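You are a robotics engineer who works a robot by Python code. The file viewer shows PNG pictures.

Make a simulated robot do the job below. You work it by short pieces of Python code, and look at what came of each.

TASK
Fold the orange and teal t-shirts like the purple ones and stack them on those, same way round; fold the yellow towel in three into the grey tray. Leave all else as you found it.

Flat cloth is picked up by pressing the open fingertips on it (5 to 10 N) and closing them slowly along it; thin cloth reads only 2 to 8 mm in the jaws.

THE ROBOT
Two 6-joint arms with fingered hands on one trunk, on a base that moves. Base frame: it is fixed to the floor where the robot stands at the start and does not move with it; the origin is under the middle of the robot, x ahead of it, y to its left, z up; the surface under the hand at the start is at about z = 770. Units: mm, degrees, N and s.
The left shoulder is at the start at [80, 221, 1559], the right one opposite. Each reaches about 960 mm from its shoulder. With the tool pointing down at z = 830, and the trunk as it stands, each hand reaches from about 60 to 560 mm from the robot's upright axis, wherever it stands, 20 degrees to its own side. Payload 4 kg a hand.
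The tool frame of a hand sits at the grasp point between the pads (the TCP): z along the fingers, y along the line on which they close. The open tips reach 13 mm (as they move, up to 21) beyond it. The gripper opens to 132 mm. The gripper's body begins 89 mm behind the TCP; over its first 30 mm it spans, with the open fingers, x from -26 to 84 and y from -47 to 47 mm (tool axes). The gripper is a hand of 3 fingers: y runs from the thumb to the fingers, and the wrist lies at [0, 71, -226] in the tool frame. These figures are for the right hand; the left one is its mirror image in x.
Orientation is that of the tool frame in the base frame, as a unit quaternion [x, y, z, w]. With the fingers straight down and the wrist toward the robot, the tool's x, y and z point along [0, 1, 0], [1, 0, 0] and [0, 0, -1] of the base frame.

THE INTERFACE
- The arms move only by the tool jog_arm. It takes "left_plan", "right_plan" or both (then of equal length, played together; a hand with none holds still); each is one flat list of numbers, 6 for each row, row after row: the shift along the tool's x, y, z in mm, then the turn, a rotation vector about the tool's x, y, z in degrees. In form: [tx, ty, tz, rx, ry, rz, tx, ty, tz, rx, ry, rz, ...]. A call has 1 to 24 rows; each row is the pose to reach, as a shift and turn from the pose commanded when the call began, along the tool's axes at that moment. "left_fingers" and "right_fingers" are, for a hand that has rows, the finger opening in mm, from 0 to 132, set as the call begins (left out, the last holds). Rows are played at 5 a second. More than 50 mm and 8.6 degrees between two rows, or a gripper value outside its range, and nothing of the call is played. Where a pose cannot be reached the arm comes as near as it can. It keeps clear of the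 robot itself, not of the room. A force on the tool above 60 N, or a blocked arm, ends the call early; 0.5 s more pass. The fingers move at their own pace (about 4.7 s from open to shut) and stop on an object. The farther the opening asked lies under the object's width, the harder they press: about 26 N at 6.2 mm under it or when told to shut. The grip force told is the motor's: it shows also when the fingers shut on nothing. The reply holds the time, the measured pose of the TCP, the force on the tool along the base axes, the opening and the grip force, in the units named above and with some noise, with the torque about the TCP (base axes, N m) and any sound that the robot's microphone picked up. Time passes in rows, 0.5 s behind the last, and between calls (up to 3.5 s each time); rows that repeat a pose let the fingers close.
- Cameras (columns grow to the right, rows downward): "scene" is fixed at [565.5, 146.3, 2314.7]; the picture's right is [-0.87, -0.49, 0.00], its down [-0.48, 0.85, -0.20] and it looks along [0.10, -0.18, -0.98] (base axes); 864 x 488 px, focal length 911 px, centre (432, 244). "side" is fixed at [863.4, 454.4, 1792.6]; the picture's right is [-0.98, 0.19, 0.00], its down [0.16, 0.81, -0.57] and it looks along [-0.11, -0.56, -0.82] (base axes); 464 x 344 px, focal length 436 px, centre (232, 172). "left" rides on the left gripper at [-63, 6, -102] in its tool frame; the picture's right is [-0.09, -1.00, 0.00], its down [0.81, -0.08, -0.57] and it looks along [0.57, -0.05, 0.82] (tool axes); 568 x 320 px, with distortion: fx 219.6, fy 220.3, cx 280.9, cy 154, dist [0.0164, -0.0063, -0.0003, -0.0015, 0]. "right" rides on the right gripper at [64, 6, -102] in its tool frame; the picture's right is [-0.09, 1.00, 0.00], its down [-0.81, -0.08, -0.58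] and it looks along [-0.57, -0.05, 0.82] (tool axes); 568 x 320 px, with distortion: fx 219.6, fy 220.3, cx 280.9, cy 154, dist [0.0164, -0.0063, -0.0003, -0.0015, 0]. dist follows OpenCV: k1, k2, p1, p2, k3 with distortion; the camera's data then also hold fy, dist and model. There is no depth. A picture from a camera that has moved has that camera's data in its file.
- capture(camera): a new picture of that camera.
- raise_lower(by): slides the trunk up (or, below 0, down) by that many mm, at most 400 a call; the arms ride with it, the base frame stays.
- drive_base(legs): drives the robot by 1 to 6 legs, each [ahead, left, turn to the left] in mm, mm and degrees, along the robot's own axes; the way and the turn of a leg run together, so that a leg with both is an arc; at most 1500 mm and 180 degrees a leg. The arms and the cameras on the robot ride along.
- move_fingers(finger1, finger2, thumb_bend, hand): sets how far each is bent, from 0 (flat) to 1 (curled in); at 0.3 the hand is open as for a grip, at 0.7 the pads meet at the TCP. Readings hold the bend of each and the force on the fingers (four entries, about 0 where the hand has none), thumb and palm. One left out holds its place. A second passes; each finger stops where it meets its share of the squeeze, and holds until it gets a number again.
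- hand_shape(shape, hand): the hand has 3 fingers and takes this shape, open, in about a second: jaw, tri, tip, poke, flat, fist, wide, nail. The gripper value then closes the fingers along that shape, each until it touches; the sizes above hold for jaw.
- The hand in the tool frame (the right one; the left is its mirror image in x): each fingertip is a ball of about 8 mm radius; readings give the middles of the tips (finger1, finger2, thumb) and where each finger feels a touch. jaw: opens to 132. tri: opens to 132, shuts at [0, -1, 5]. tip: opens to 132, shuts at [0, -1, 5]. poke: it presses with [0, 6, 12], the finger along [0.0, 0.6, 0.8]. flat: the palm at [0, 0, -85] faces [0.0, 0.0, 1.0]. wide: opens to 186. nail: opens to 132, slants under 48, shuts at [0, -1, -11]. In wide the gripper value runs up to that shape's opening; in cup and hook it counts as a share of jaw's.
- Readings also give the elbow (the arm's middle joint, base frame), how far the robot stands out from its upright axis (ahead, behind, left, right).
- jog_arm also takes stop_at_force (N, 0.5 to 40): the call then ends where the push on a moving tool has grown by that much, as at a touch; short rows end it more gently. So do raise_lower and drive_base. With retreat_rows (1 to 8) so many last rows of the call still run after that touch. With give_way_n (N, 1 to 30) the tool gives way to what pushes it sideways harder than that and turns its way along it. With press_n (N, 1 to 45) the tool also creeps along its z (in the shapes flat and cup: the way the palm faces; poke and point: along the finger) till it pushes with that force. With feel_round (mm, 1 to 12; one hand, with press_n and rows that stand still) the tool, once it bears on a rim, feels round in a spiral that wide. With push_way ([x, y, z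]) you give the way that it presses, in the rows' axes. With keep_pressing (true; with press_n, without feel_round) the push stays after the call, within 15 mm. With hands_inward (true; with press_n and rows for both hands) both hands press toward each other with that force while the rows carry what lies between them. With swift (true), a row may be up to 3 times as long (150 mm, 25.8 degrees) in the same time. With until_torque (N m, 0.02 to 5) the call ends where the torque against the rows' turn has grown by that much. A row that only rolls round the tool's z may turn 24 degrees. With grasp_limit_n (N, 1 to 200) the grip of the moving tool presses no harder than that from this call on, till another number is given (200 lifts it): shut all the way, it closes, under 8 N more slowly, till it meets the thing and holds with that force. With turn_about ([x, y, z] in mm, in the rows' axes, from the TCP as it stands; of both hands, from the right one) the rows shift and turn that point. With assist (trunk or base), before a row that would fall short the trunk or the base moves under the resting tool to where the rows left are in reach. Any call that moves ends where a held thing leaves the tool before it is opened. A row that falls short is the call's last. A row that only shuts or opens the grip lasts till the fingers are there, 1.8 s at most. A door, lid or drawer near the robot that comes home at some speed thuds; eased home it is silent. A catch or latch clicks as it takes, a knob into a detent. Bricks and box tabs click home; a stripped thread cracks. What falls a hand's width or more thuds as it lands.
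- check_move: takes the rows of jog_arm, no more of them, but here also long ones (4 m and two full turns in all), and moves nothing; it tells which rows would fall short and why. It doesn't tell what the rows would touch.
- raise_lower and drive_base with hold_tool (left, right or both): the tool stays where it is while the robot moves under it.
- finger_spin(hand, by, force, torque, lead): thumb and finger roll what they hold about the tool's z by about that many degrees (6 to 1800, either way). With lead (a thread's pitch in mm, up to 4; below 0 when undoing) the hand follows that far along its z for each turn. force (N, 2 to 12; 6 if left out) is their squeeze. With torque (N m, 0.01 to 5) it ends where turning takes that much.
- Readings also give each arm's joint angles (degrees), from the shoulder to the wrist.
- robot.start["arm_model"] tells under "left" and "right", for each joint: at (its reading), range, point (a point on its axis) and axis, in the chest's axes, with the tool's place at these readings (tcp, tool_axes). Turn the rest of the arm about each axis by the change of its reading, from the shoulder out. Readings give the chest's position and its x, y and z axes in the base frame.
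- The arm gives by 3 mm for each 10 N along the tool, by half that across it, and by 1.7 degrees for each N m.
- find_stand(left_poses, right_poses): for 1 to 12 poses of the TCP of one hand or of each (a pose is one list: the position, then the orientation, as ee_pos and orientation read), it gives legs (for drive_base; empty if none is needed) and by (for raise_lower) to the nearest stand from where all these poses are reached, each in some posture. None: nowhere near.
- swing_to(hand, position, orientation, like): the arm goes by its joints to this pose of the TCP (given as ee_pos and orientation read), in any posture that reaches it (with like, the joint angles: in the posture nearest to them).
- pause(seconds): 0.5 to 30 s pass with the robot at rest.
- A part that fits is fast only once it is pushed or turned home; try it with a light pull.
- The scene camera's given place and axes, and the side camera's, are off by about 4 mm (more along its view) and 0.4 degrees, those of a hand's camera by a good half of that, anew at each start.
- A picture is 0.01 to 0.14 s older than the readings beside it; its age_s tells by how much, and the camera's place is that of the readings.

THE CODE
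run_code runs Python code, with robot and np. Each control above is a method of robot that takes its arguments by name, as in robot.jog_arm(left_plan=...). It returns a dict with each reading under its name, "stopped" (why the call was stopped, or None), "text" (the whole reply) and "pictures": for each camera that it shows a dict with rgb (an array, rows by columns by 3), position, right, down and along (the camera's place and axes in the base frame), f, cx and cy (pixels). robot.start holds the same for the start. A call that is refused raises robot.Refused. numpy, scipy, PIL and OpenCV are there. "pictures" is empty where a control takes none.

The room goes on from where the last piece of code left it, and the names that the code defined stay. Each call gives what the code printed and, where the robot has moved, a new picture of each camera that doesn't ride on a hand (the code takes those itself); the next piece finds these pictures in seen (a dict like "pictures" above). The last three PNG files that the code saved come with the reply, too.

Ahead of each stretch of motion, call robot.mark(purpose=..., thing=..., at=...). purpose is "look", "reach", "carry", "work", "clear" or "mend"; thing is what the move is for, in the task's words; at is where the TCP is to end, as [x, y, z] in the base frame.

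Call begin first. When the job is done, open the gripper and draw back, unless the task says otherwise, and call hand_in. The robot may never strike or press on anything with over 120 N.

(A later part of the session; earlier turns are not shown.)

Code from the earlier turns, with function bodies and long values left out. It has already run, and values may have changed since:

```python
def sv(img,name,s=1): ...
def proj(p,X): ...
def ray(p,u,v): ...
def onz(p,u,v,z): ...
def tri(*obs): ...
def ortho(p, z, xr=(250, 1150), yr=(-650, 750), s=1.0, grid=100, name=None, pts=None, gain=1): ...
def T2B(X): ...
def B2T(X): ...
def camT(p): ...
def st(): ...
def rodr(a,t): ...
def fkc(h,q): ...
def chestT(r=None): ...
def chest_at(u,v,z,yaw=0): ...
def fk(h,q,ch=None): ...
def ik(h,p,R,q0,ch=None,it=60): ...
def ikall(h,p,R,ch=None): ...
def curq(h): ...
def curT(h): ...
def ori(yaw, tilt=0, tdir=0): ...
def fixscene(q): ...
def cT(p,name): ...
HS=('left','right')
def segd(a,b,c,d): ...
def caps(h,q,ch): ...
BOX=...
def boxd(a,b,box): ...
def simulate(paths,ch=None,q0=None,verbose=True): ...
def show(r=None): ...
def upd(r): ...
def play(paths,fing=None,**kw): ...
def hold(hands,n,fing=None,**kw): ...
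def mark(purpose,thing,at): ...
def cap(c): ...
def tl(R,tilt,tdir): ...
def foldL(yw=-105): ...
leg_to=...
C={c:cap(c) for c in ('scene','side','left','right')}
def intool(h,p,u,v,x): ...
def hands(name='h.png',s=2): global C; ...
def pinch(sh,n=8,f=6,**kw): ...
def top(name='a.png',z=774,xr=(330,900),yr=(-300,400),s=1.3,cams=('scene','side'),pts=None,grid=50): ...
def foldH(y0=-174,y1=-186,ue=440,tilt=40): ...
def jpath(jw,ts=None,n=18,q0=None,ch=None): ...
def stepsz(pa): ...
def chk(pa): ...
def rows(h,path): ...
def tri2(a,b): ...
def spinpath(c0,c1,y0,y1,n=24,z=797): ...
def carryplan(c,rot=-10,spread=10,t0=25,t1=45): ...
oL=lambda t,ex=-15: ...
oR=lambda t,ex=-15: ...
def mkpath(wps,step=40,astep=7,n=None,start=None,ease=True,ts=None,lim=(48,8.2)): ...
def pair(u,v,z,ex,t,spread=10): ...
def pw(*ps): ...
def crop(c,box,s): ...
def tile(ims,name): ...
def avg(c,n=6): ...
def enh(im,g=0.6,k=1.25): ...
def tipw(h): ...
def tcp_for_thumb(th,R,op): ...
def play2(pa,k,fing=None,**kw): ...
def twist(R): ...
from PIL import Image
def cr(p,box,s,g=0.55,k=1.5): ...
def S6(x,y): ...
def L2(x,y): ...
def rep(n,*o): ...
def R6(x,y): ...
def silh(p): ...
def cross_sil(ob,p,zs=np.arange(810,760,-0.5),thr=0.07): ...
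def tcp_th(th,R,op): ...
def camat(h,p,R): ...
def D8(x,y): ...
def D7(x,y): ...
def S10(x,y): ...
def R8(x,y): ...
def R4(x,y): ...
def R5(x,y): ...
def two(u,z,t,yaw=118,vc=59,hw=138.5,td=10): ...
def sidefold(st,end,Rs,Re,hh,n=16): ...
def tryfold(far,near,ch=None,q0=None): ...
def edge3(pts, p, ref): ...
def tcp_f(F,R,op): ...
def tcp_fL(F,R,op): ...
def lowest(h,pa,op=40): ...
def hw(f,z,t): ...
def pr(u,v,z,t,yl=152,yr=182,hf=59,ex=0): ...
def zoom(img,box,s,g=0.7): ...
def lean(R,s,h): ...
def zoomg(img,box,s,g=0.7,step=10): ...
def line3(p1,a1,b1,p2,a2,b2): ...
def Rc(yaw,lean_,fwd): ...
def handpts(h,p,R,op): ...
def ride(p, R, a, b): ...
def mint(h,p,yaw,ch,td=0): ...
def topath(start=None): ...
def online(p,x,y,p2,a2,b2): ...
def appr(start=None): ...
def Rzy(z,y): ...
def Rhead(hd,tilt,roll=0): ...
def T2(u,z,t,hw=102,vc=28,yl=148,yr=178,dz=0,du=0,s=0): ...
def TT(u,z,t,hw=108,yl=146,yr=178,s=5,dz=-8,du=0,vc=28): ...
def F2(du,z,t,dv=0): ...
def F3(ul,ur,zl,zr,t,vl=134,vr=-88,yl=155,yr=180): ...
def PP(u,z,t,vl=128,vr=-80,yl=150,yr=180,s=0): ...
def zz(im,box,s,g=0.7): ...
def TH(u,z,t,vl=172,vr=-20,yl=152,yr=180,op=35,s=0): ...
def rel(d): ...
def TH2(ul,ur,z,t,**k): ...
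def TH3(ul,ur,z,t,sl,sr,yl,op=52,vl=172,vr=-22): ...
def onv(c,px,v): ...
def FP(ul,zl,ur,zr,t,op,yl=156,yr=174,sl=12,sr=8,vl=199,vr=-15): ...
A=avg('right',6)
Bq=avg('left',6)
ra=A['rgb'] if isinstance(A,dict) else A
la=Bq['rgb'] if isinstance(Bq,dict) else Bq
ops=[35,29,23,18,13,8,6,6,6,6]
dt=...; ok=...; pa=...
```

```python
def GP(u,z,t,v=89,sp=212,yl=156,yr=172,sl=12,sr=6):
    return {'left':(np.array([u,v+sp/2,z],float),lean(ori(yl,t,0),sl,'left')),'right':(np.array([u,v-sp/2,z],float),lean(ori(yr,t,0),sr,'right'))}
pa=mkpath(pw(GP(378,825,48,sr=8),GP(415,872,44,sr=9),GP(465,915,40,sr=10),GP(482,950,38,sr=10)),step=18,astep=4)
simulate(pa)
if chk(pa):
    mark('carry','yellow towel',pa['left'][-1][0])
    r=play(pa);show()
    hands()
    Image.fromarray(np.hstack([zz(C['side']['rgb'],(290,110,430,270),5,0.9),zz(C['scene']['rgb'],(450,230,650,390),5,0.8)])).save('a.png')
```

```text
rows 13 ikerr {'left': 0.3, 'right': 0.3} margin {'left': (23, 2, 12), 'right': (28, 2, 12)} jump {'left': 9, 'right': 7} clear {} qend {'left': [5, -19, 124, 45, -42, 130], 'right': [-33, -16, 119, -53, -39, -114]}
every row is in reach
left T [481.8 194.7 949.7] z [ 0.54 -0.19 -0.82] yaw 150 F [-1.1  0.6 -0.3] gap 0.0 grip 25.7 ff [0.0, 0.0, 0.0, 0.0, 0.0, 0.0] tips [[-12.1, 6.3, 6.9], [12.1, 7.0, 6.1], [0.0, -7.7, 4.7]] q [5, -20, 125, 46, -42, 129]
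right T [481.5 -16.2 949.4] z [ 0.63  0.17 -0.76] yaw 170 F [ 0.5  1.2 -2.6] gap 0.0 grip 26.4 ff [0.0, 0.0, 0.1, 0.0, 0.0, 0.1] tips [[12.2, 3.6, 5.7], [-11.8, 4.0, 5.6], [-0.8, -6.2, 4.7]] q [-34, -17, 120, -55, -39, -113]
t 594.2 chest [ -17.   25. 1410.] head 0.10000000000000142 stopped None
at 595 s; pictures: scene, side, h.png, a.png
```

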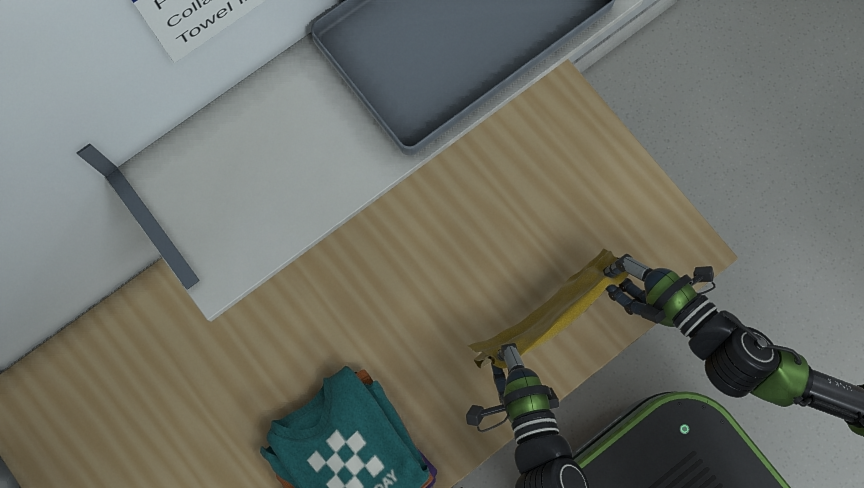

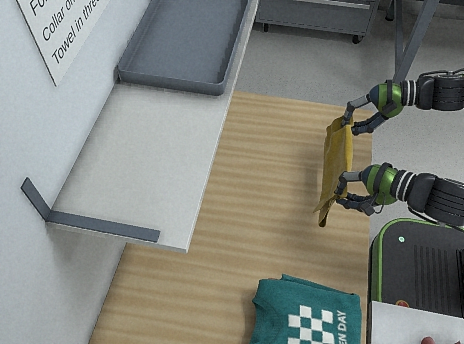

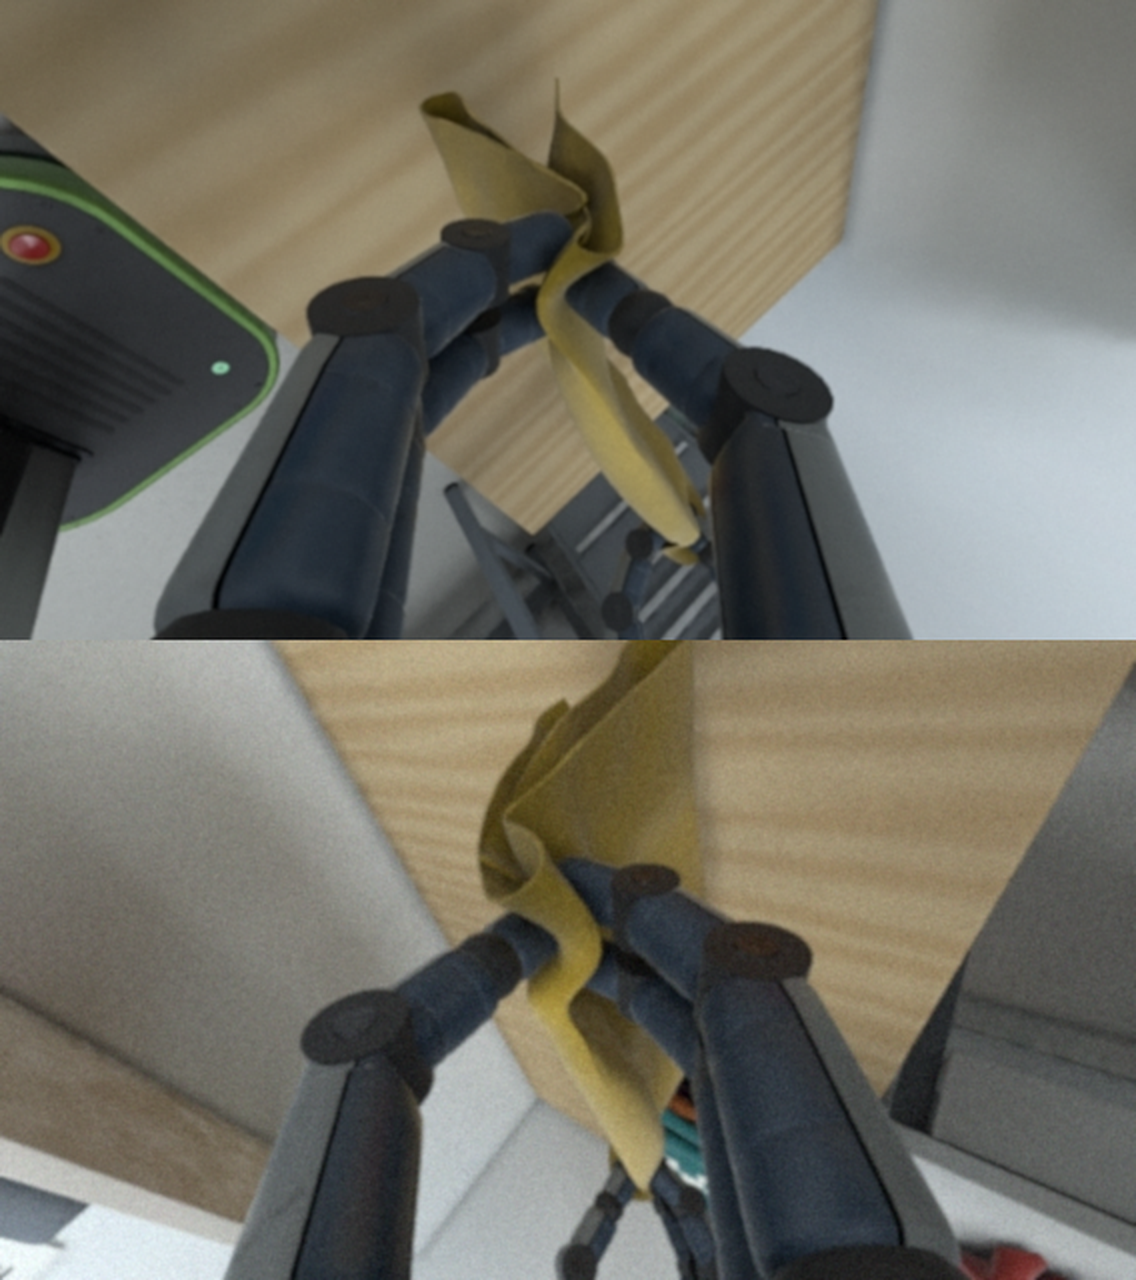

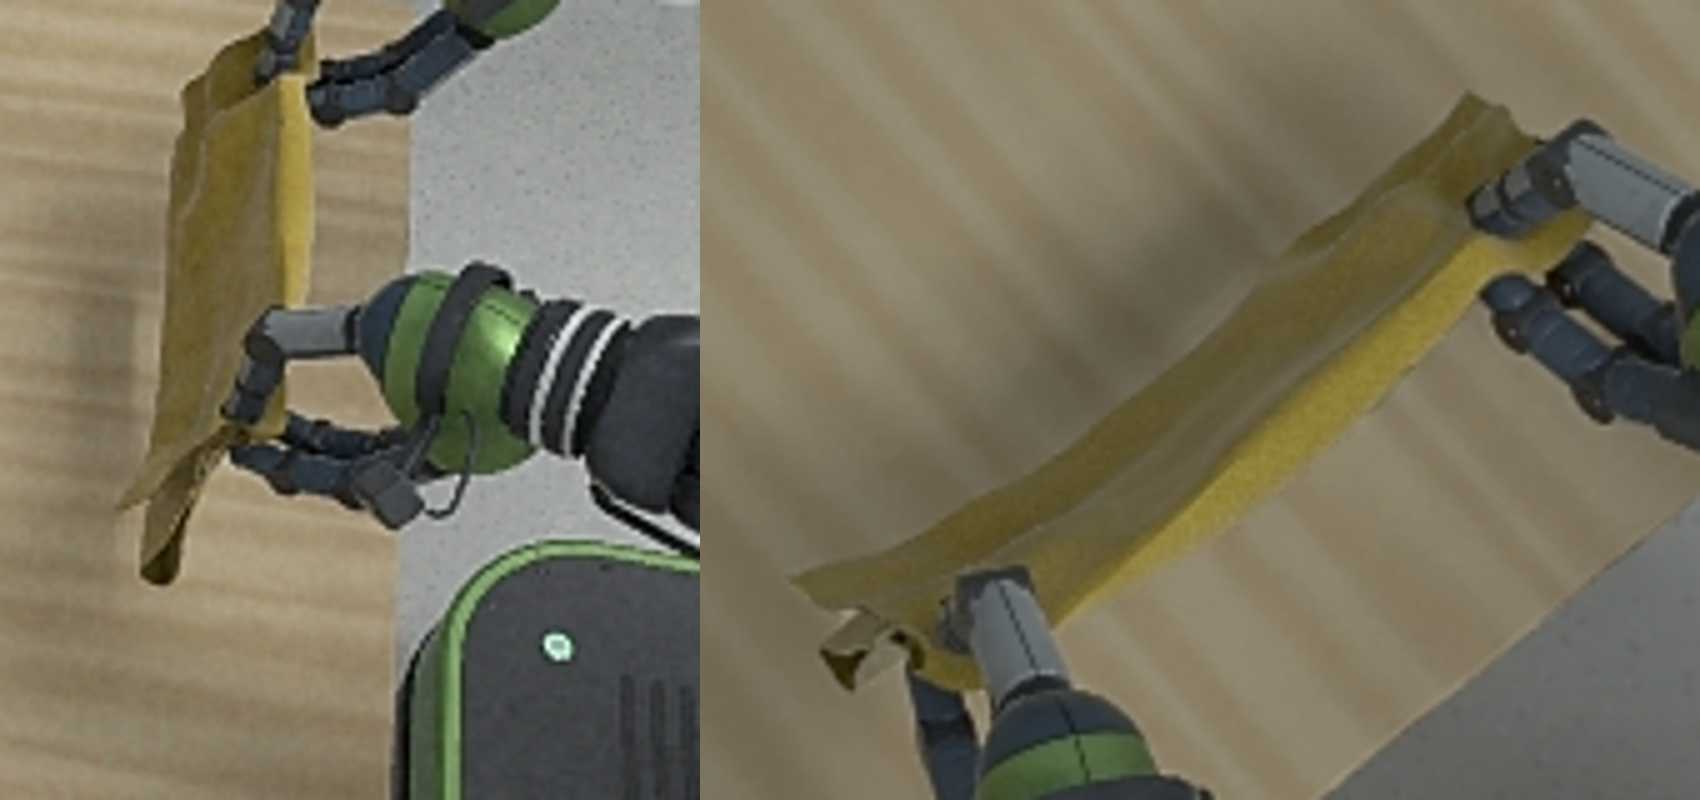

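```python
def T_(*obs):
    return tri(*obs)
sc,sd,L,Rr=C['scene'],C['side'],C['left'],C['right']
try:
    print('bottom-left',tri((sc,450+(845-700)/5,230+672/5),(sd,290+160/5,110+578/5),(L,220,50)))
    print('flap-left',tri((sc,450+(793-700)/5,230+578/5),(sd,290+118/5,110+510/5),(L,278,39)))
except Exception as e:print(e)
S_=avg('scene',6);D_=avg('side',6)
sa=S_['rgb'] if isinstance(S_,dict) else S_; da=D_['rgb'] if isinstance(D_,dict) else D_
Image.fromarray(zz(sa,(290,0,690,170),4,0.8)).save('a.png')
top('b.png',z=1205,xr=(700,1020),yr=(-300,220),s=1.7)
```

```text
bottom-left (array([505.7, 216.9, 839.1]), [2.9, 1.0, 2.7])
flap-left (array([534.9, 216.1, 890.6]), [1.8, 1.3, 2.8])
at 595 s; pictures: a.png, b.png
```

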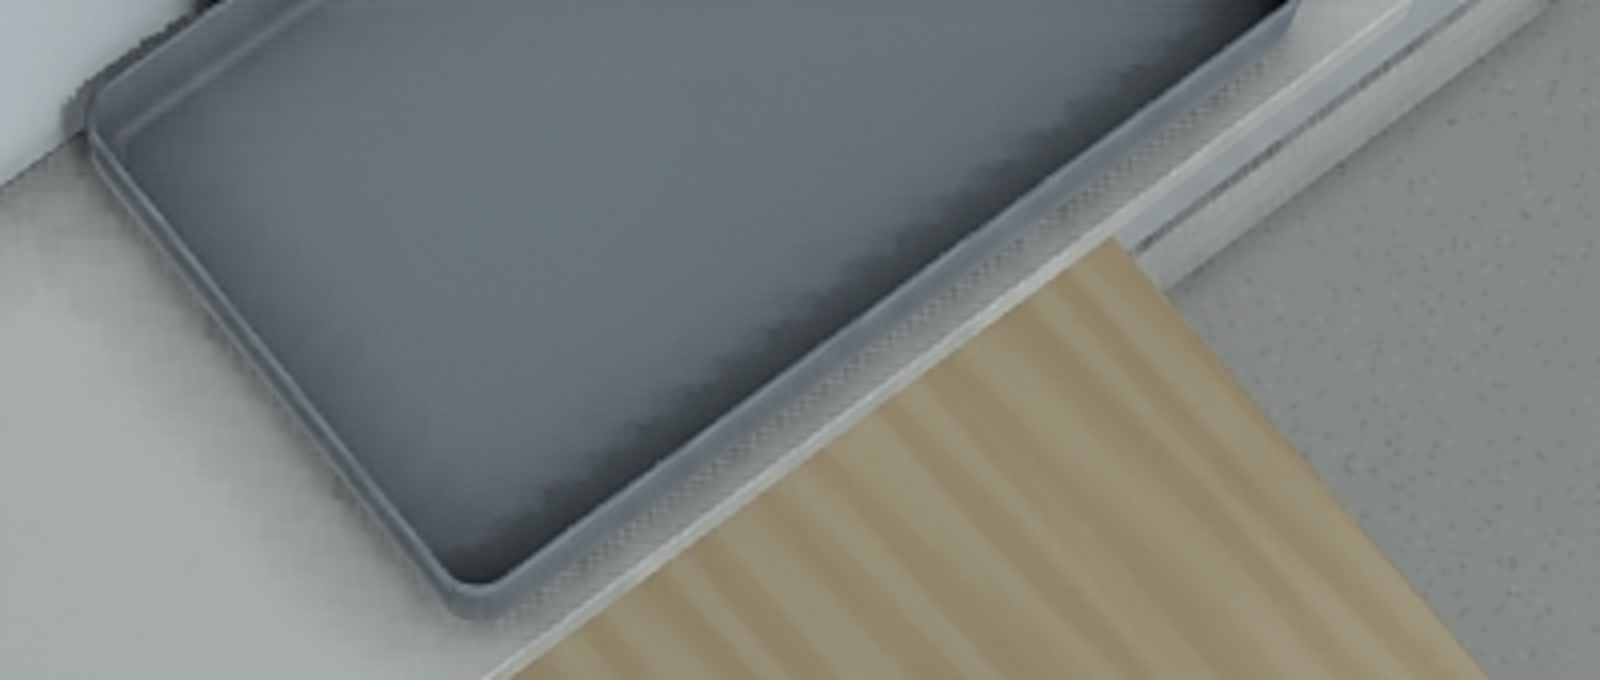

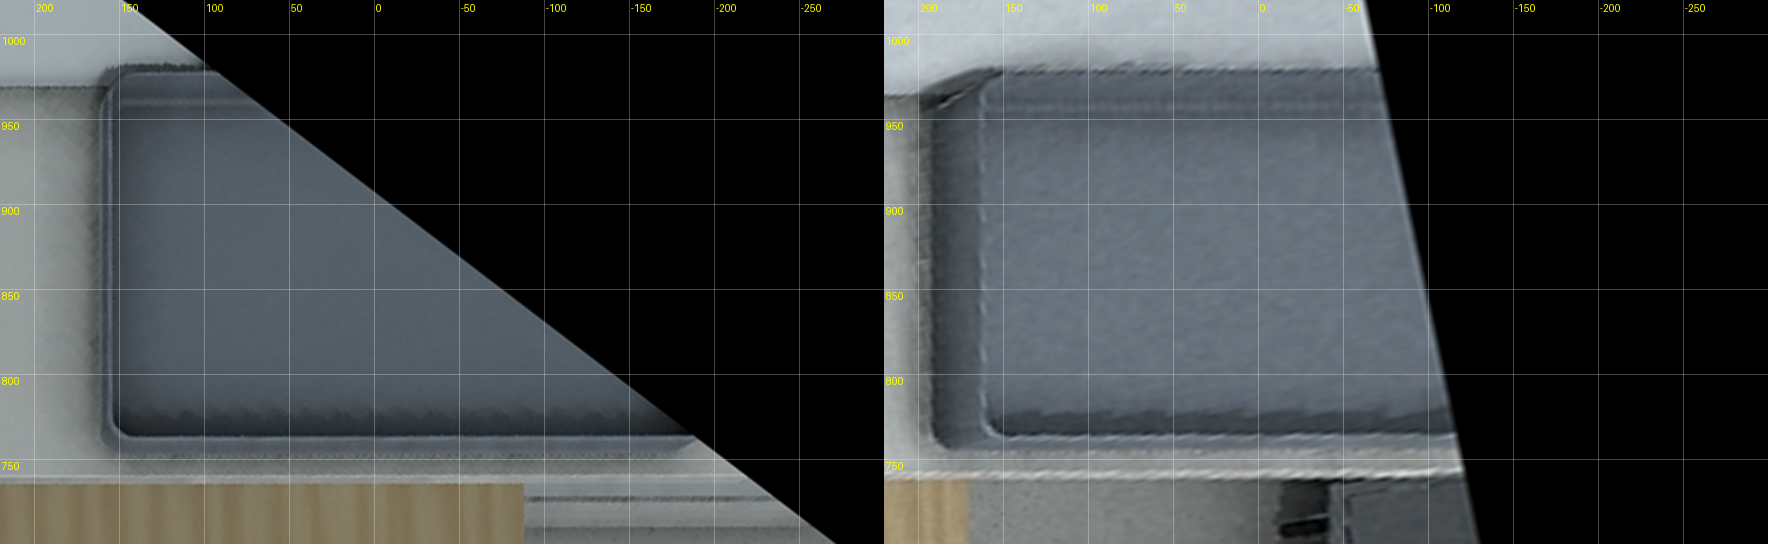

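```python
G=lambda u,z,t,v=-15,**k:GP(u,z,t,v=v,**{**dict(yl=155,yr=171,sl=13,sr=7),**k})
pa=mkpath(pw(G(545,1040,39,v=55,sr=9),G(600,1140,41,v=10,sr=8),G(625,1215,43)),step=32,astep=4)
q1,_,_,_=simulate(pa);ok=chk(pa)
ch2=chest_at(120,25,1570,0)
S=G(625+137,1215+160,43)
pb=mkpath(pw(G(860,1365,42),G(925,1330,38),G(936,1288,36),G(915,1255,34),G(872,1215,31),G(835,1191,28)),step=25,astep=4,start=S)
BX=dict(BOX);BOX.pop('tray')
simulate(pb,ch=ch2,q0=q1)
BOX.update(BX)
def rimclear(h,p,R,op):
    best=999
    for sx in (12,-12):
        pts=[([sx,op/2+7.5,5],8),([sx,op/2+20,-11],10),([sx,op/2*0.85+38,-36],13),([sx,op/2*0.3+36,-70],14),([sx,28,-95],16)]
        for (a,ra),(b,rb) in zip(pts[:-1],pts[1:]):
            for k in np.linspace(0,1,6):
                X=p+R@(np.array(a)*(1-k)+np.array(b)*k);r_=ra*(1-k)+rb*k
                d=np.hypot(max(0,abs(X[0]-764)-2.5),max(0,X[2]-1207))-r_
                best=min(best,d,X[2]-r_-1168 if X[0]>764 else 999)
    return round(best,1)
for t_ in (20,28,36,44):
    print(t_,[[rimclear(h,*G(u_,z_,t_)[h],op_) for h in HS] for (u_,z_,op_) in ((835,1191,0),(840,1196,24),(825,1208,24),(815,1220,24))])
print(leg_to(120,25,0),st()['robot x, y, heading'])
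print([l for l in st()['text'].split('\n') if 'stand' in l or 'ahead' in l][:3])
```

```text
rows 12 ikerr {'left': 0.2, 'right': 0.2} margin {'left': (7, 5, 11), 'right': (9, 5, 11)} jump {'left': 5, 'right': 7} clear {} qend {'left': [-12, 22, 125, 15, -70, 165], 'right': [-9, 17, 130, -11, -64, -163]}
every row is in reach
 rows 16 ikerr {'left': 0.1, 'right': 0.1} margin {'left': (7, 5, 0), 'right': (9, 5, 0)} jump {'left': 7, 'right': 6} clear {('left', 'wall'): (33, 'fing', 8), ('right', 'wall'): (35, 'fing', 8)} qend {'left': [-9, 23, 94, 21, -55, 160], 'right': [-7, 18, 100, -9, -50, -160]}
20 [[np.float64(7.1), np.float64(5.8)], [np.float64(7.2), np.float64(2.2)], [np.float64(5.7), np.float64(0.9)], [np.float64(9.4), np.float64(5.9)]]
28 [[np.float64(4.9), np.float64(0.1)], [np.float64(2.9), np.float64(-1.6)], [np.float64(-1.1), np.float64(-6.5)], [np.float64(4.7), np.float64(0.6)]]
36 [[np.float64(-1.1), np.float64(-6.7)], [np.float64(-1.1), np.float64(-6.0)], [np.float64(-8.0), np.float64(-13.0)], [np.float64(-0.8), np.float64(-4.7)]]
44 [[np.float64(-8.2), np.float64(-12.8)], [np.float64(-6.8), np.float64(-11.2)], [np.float64(-13.0), np.float64(-13.2)], [np.float64(-6.6), np.float64(-11.4)]]
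[139.0, -0.2, -0.1] [-7.7, 30.5, -22.9]
['stands out: [530.0, 290.0, 310.0, 340.0]']
at 595 s; pictures: scene, side
```

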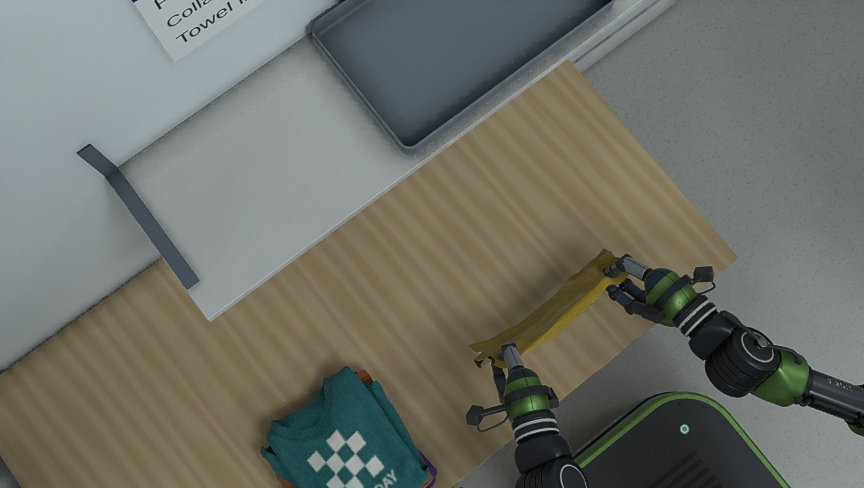

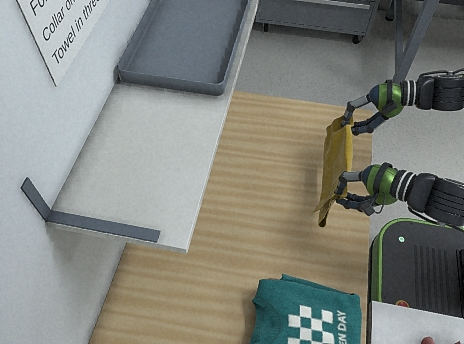

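```python
mark('carry','yellow towel',G(835,1191,20)['left'][0])
if ok:
    r=play(pa);show()
    r=upd(robot.raise_lower(by=160));print(r['stopped'])
    show()
    zl=min(curT(h)[0][2] for h in HS)
    if not r['stopped'] and zl>1360:
        r=upd(robot.drive_base(legs=[leg_to(118,25,0)]));show()
hands()
```

```text
left T [ 626.2   92.1 1215.1] z [ 0.59 -0.2  -0.78] yaw 148 F [-0.8  0.4  0.2] gap 0.0 grip 26.0 ff [0.1, 0.1, 0.1, 0.1, 0.1, 0.0] tips [[-12.1, 6.3, 6.9], [12.1, 7.0, 6.1], [0.0, -7.7, 4.7]] q [-12, 22, 126, 15, -71, 166]
right T [ 625.8 -121.3 1215.1] z [ 0.69  0.12 -0.72] yaw 168 F [ 0.1  1.1 -3.1] gap 0.0 grip 26.2 ff [0.1, 0.0, 0.1, 0.0, 0.0, 0.0] tips [[12.2, 3.6, 5.7], [-11.8, 4.0, 5.6], [-0.8, -6.2, 4.7]] q [-9, 17, 131, -11, -65, -163]
t 598.6 chest [ -15.   25. 1410.] head 0.10000000000000142 stopped None
None
left T [ 626.5   92.2 1374.9] z [ 0.59 -0.2  -0.78] yaw 148 F [-1.   0.3  0.3] gap 0.0 grip 26.1 ff [0.1, 0.0, 0.0, 0.0, 0.0, 0.0] tips [[-12.1, 6.3, 6.9], [12.1, 7.0, 6.1], [0.0, -7.7, 4.7]] q [-12, 22, 126, 15, -71, 165]
right T [ 625.4 -121.3 1374.8] z [ 0.69  0.12 -0.72] yaw 168 F [ 0.5  1.6 -2.6] gap 0.0 grip 26.7 ff [0.1, 0.0, 0.0, 0.0, 0.0, 0.1] tips [[12.2, 3.6, 5.7], [-11.8, 4.0, 5.6], [-0.8, -6.2, 4.7]] q [-9, 17, 131, -11, -65, -163]
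t 601.0 chest [ -15.   25. 1570.] head 0.10000000000000142 stopped None
left T [ 764.3   91.6 1376.1] z [ 0.59 -0.2  -0.78] yaw 148 F [-1.   0.6  0. ] gap 0.0 grip 25.9 ff [0.0, 0.0, 0.2, 0.0, 0.0, 0.1] tips [[-12.1, 6.3, 6.9], [12.1, 7.0, 6.1], [0.0, -7.7, 4.7]] q [-12, 22, 126, 15, -71, 166]
right T [ 762.9 -121.5 1376. ] z [ 0.69  0.12 -0.71] yaw 168 F [ 0.7  1.5 -2.6] gap 0.0 grip 26.5 ff [0.0, 0.1, 0.0, 0.1, 0.1, 0.0] tips [[12.2, 3.6, 5.7], [-11.8, 4.0, 5.6], [-0.8, -6.2, 4.7]] q [-9, 17, 131, -11, -65, -163]
t 603.5 chest [ 123.   25. 1570.] head 0.10000000000000142 stopped None
at 604 s; pictures: scene, side, h.png
```

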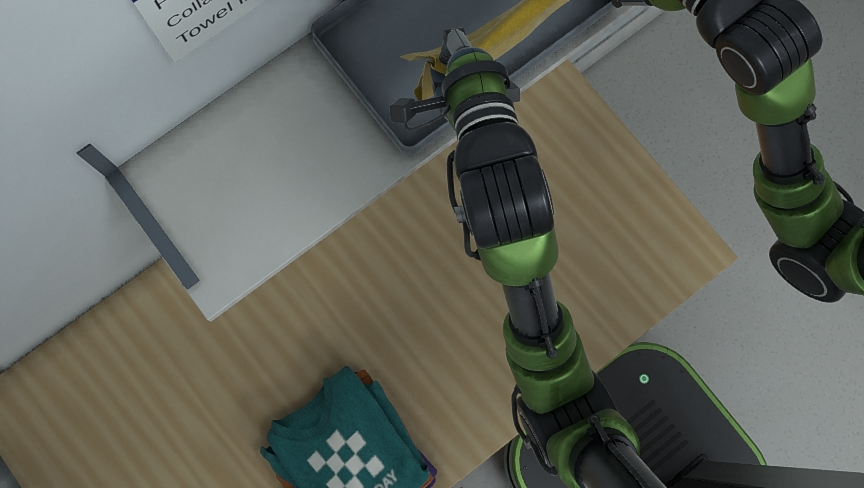

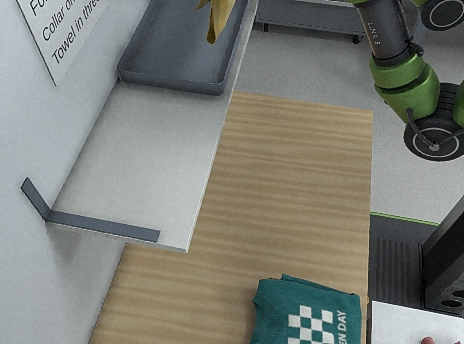

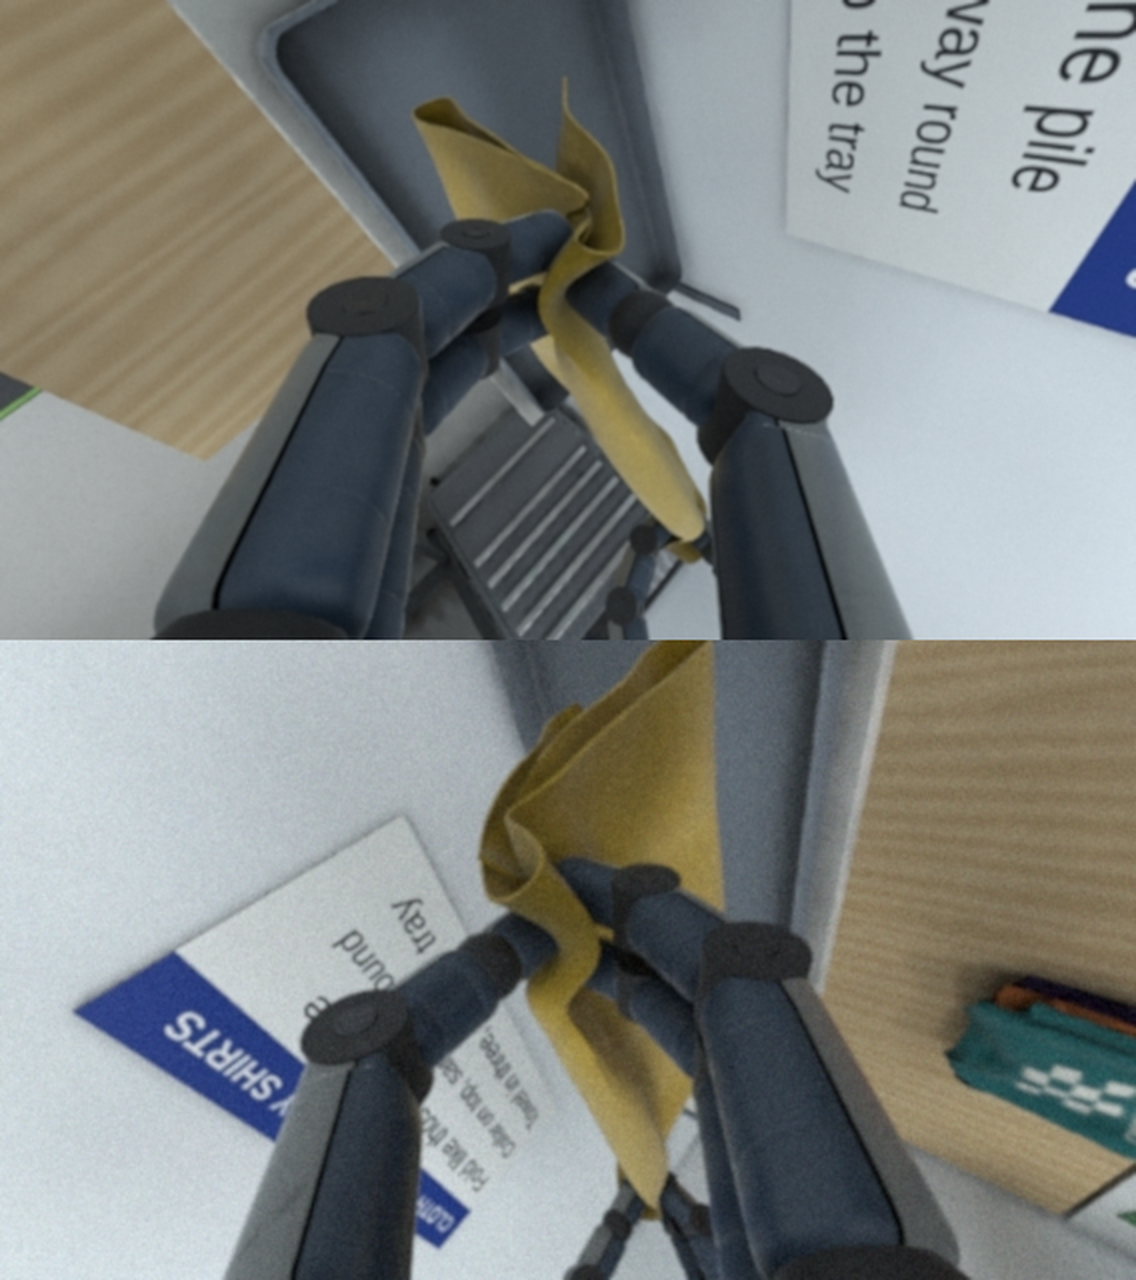

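```python
Bq=avg('left',6);A=avg('right',6)
la=Bq['rgb'] if isinstance(Bq,dict) else Bq;ra=A['rgb'] if isinstance(A,dict) else A
Image.fromarray(np.hstack([zz(la,(110,0,230,140),6,0.8),zz(la,(280,60,400,200),6,0.8)])).save('a.png')
L=dict(C['left']);L['rgb']=la.astype(np.uint8);Rr=dict(C['right']);Rr['rgb']=ra.astype(np.uint8)
C2=dict(C);C['left']=L;C['right']=Rr
top('b.png',z=1205,xr=(700,1020),yr=(-280,220),s=1.7,cams=('left','right'))
```

```text
at 604 s; pictures: a.png, b.png
```

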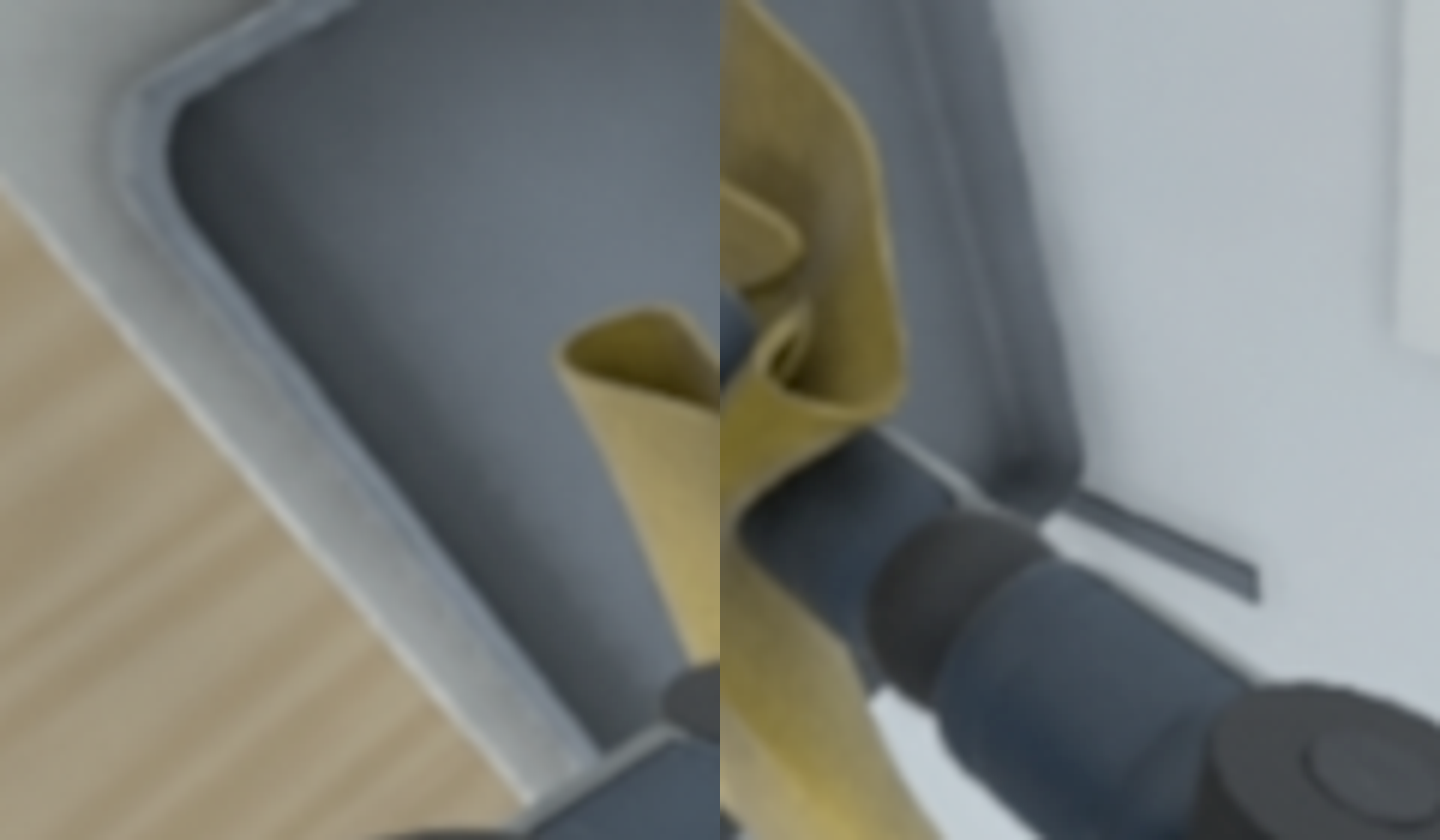

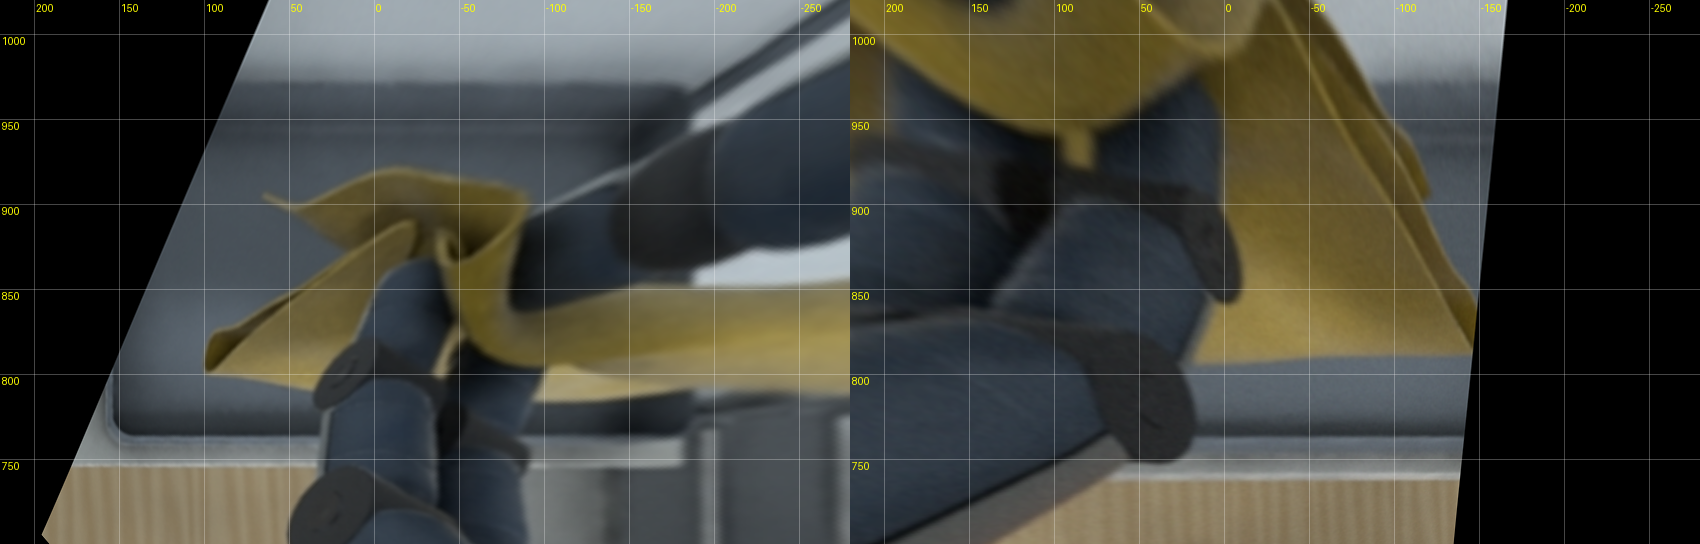

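```python
G=lambda u,z,t,v=-10,**k:GP(u,z,t,v=v,**{**dict(yl=155,yr=171,sl=13,sr=7),**k})
W=[G(855,1362,41),G(915,1328,38),G(927,1284,36),G(915,1254,32),G(881,1221,26),G(847,1199,20)]
pb=mkpath(pw(*W),ts=[3.6,3.0,2.8,2.6,3.6,3.2])
BX=dict(BOX);BOX.pop('tray');simulate(pb);BOX.update(BX)
print([[rimclear(h,*pb[h][i],0) for h in HS] for i in range(-4,0)])
if chk(pb):
    mark('carry','yellow towel',W[-1]['left'][0])
    r=play(pb);show()
    hands();top('a.png',z=1175,xr=(730,1010),yr=(-230,200),s=2)
```

```text
rows 21 ikerr {'left': 0.3, 'right': 0.3} margin {'left': (7, 5, 0), 'right': (9, 5, 0)} jump {'left': 6, 'right': 6} clear {('left', 'wall'): (41, 'fing', 10), ('right', 'wall'): (44, 'fing', 10)} qend {'left': [-8, 30, 88, 21, -63, 163], 'right': [-7, 25, 95, -8, -60, -161]}
[[np.float64(29.4), np.float64(27.6)], [np.float64(22.6), np.float64(21.1)], [np.float64(17.7), np.float64(16.3)], [np.float64(15.1), np.float64(13.8)]]
every row is in reach
left T [ 847.2   95.4 1198.7] z [ 0.24 -0.2  -0.95] yaw 154 F [-0.2  0.7 -0.2] gap 0.0 grip 26.1 ff [0.0, 0.1, 0.0, 0.0, 0.0, 0.0] tips [[-12.1, 6.3, 6.9], [12.1, 7.0, 6.1], [0.0, -7.7, 4.7]] q [-8, 29, 90, 21, -64, 163]
right T [ 848.2 -115.7 1198.2] z [ 0.35  0.12 -0.93] yaw 171 F [ 0.7  0.9 -1. ] gap 0.0 grip 26.1 ff [0.0, 0.0, 0.1, 0.0, 0.1, 0.0] tips [[12.2, 3.6, 5.7], [-11.8, 4.0, 5.6], [-0.8, -6.2, 4.7]] q [-7, 24, 96, -8, -61, -161]
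t 609.7 chest [ 125.   25. 1570.] head 0.10000000000000142 stopped None
at 610 s; pictures: scene, side, h.png, a.png
```

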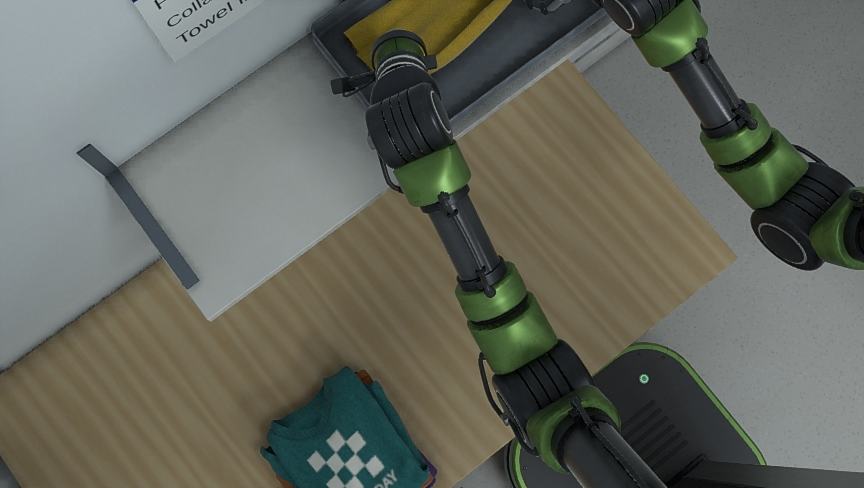

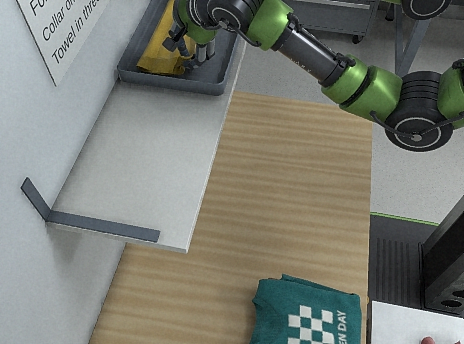

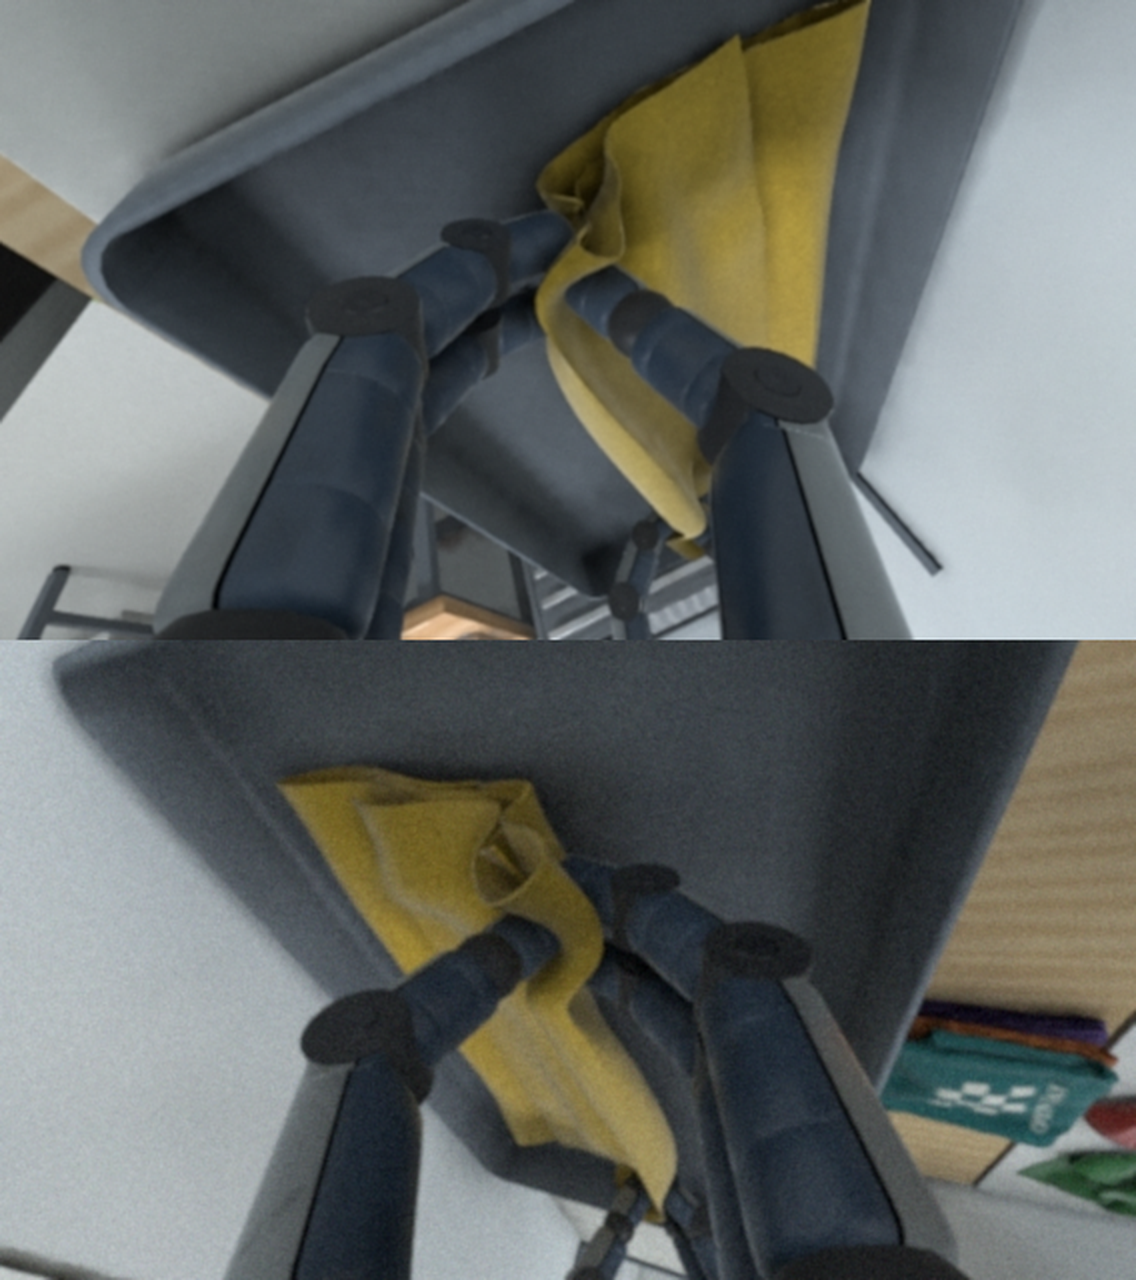

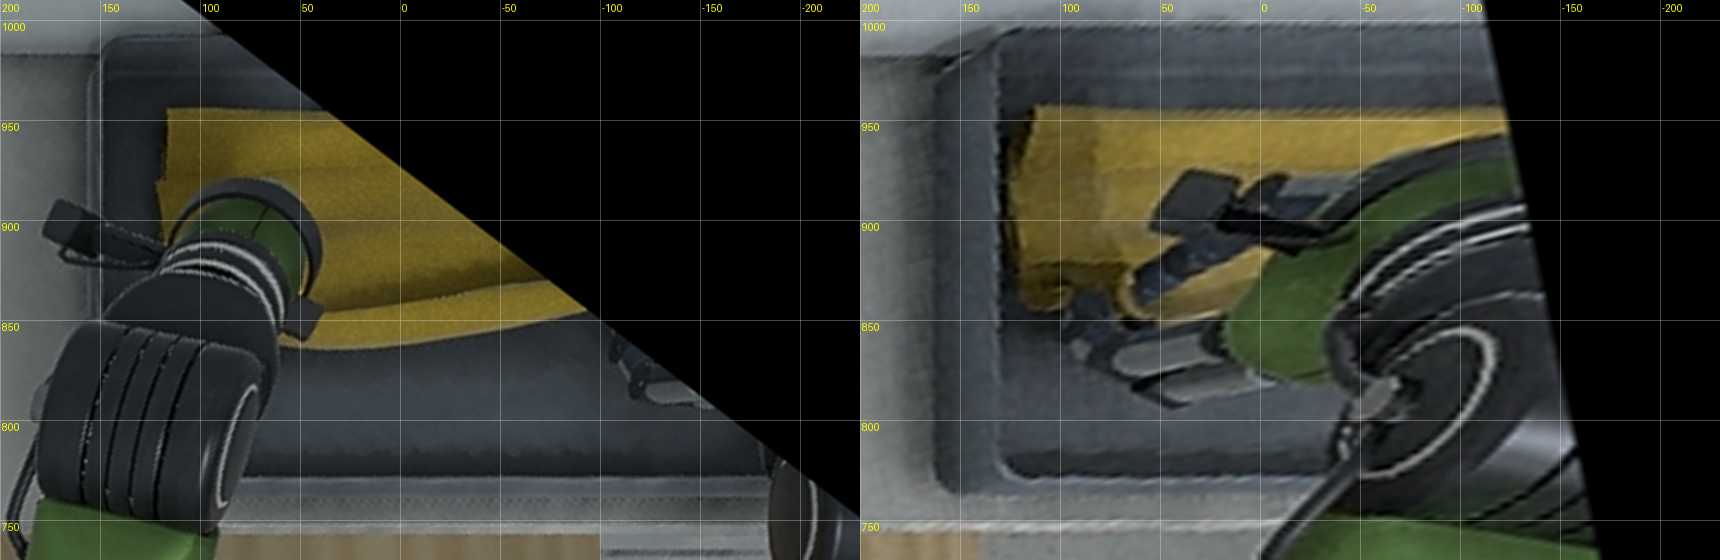

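```python
W=[G(828,1191,22)]
pb=mkpath(pw(*W),step=6,astep=3)
if chk(pb):
    r=play(pb,stop_at_force=5);show()
    hands();top('a.png',z=1175,xr=(730,1010),yr=(-230,200),s=2)
    print(tipw('left'),tipw('right'))
```

```text
every row is in reach
left T [ 828.5   95.8 1190.9] z [ 0.28 -0.21 -0.94] yaw 153 F [-0.8  1.1  0.1] gap 0.0 grip 25.9 ff [0.0, 0.1, 0.0, 0.0, 0.0, 0.0] tips [[-12.1, 6.3, 6.9], [12.1, 7.0, 6.1], [0.0, -7.7, 4.7]] q [-8, 25, 95, 21, -62, 162]
right T [ 828.2 -116.  1191.6] z [ 0.39  0.12 -0.91] yaw 170 F [ 0.6  1.4 -0.8] gap 0.0 grip 26.7 ff [0.0, 0.0, 0.0, 0.0, 0.0, 0.1] tips [[12.2, 3.6, 5.7], [-11.8, 4.0, 5.6], [-0.8, -6.2, 4.7]] q [-8, 20, 101, -9, -59, -160]
t 611.4 chest [ 124.   25. 1570.] head 0.10000000000000142 stopped None
[[ 830.9  107.7 1181.6]
 [ 818.7   86.9 1183.5]
 [ 836.3   91.6 1189.1]] [[ 825.9 -126.7 1183. ]
 [ 827.9 -103.2 1187. ]
 [ 835.8 -115.7 1189.7]]
at 611 s; pictures: scene, side, h.png, a.png
```

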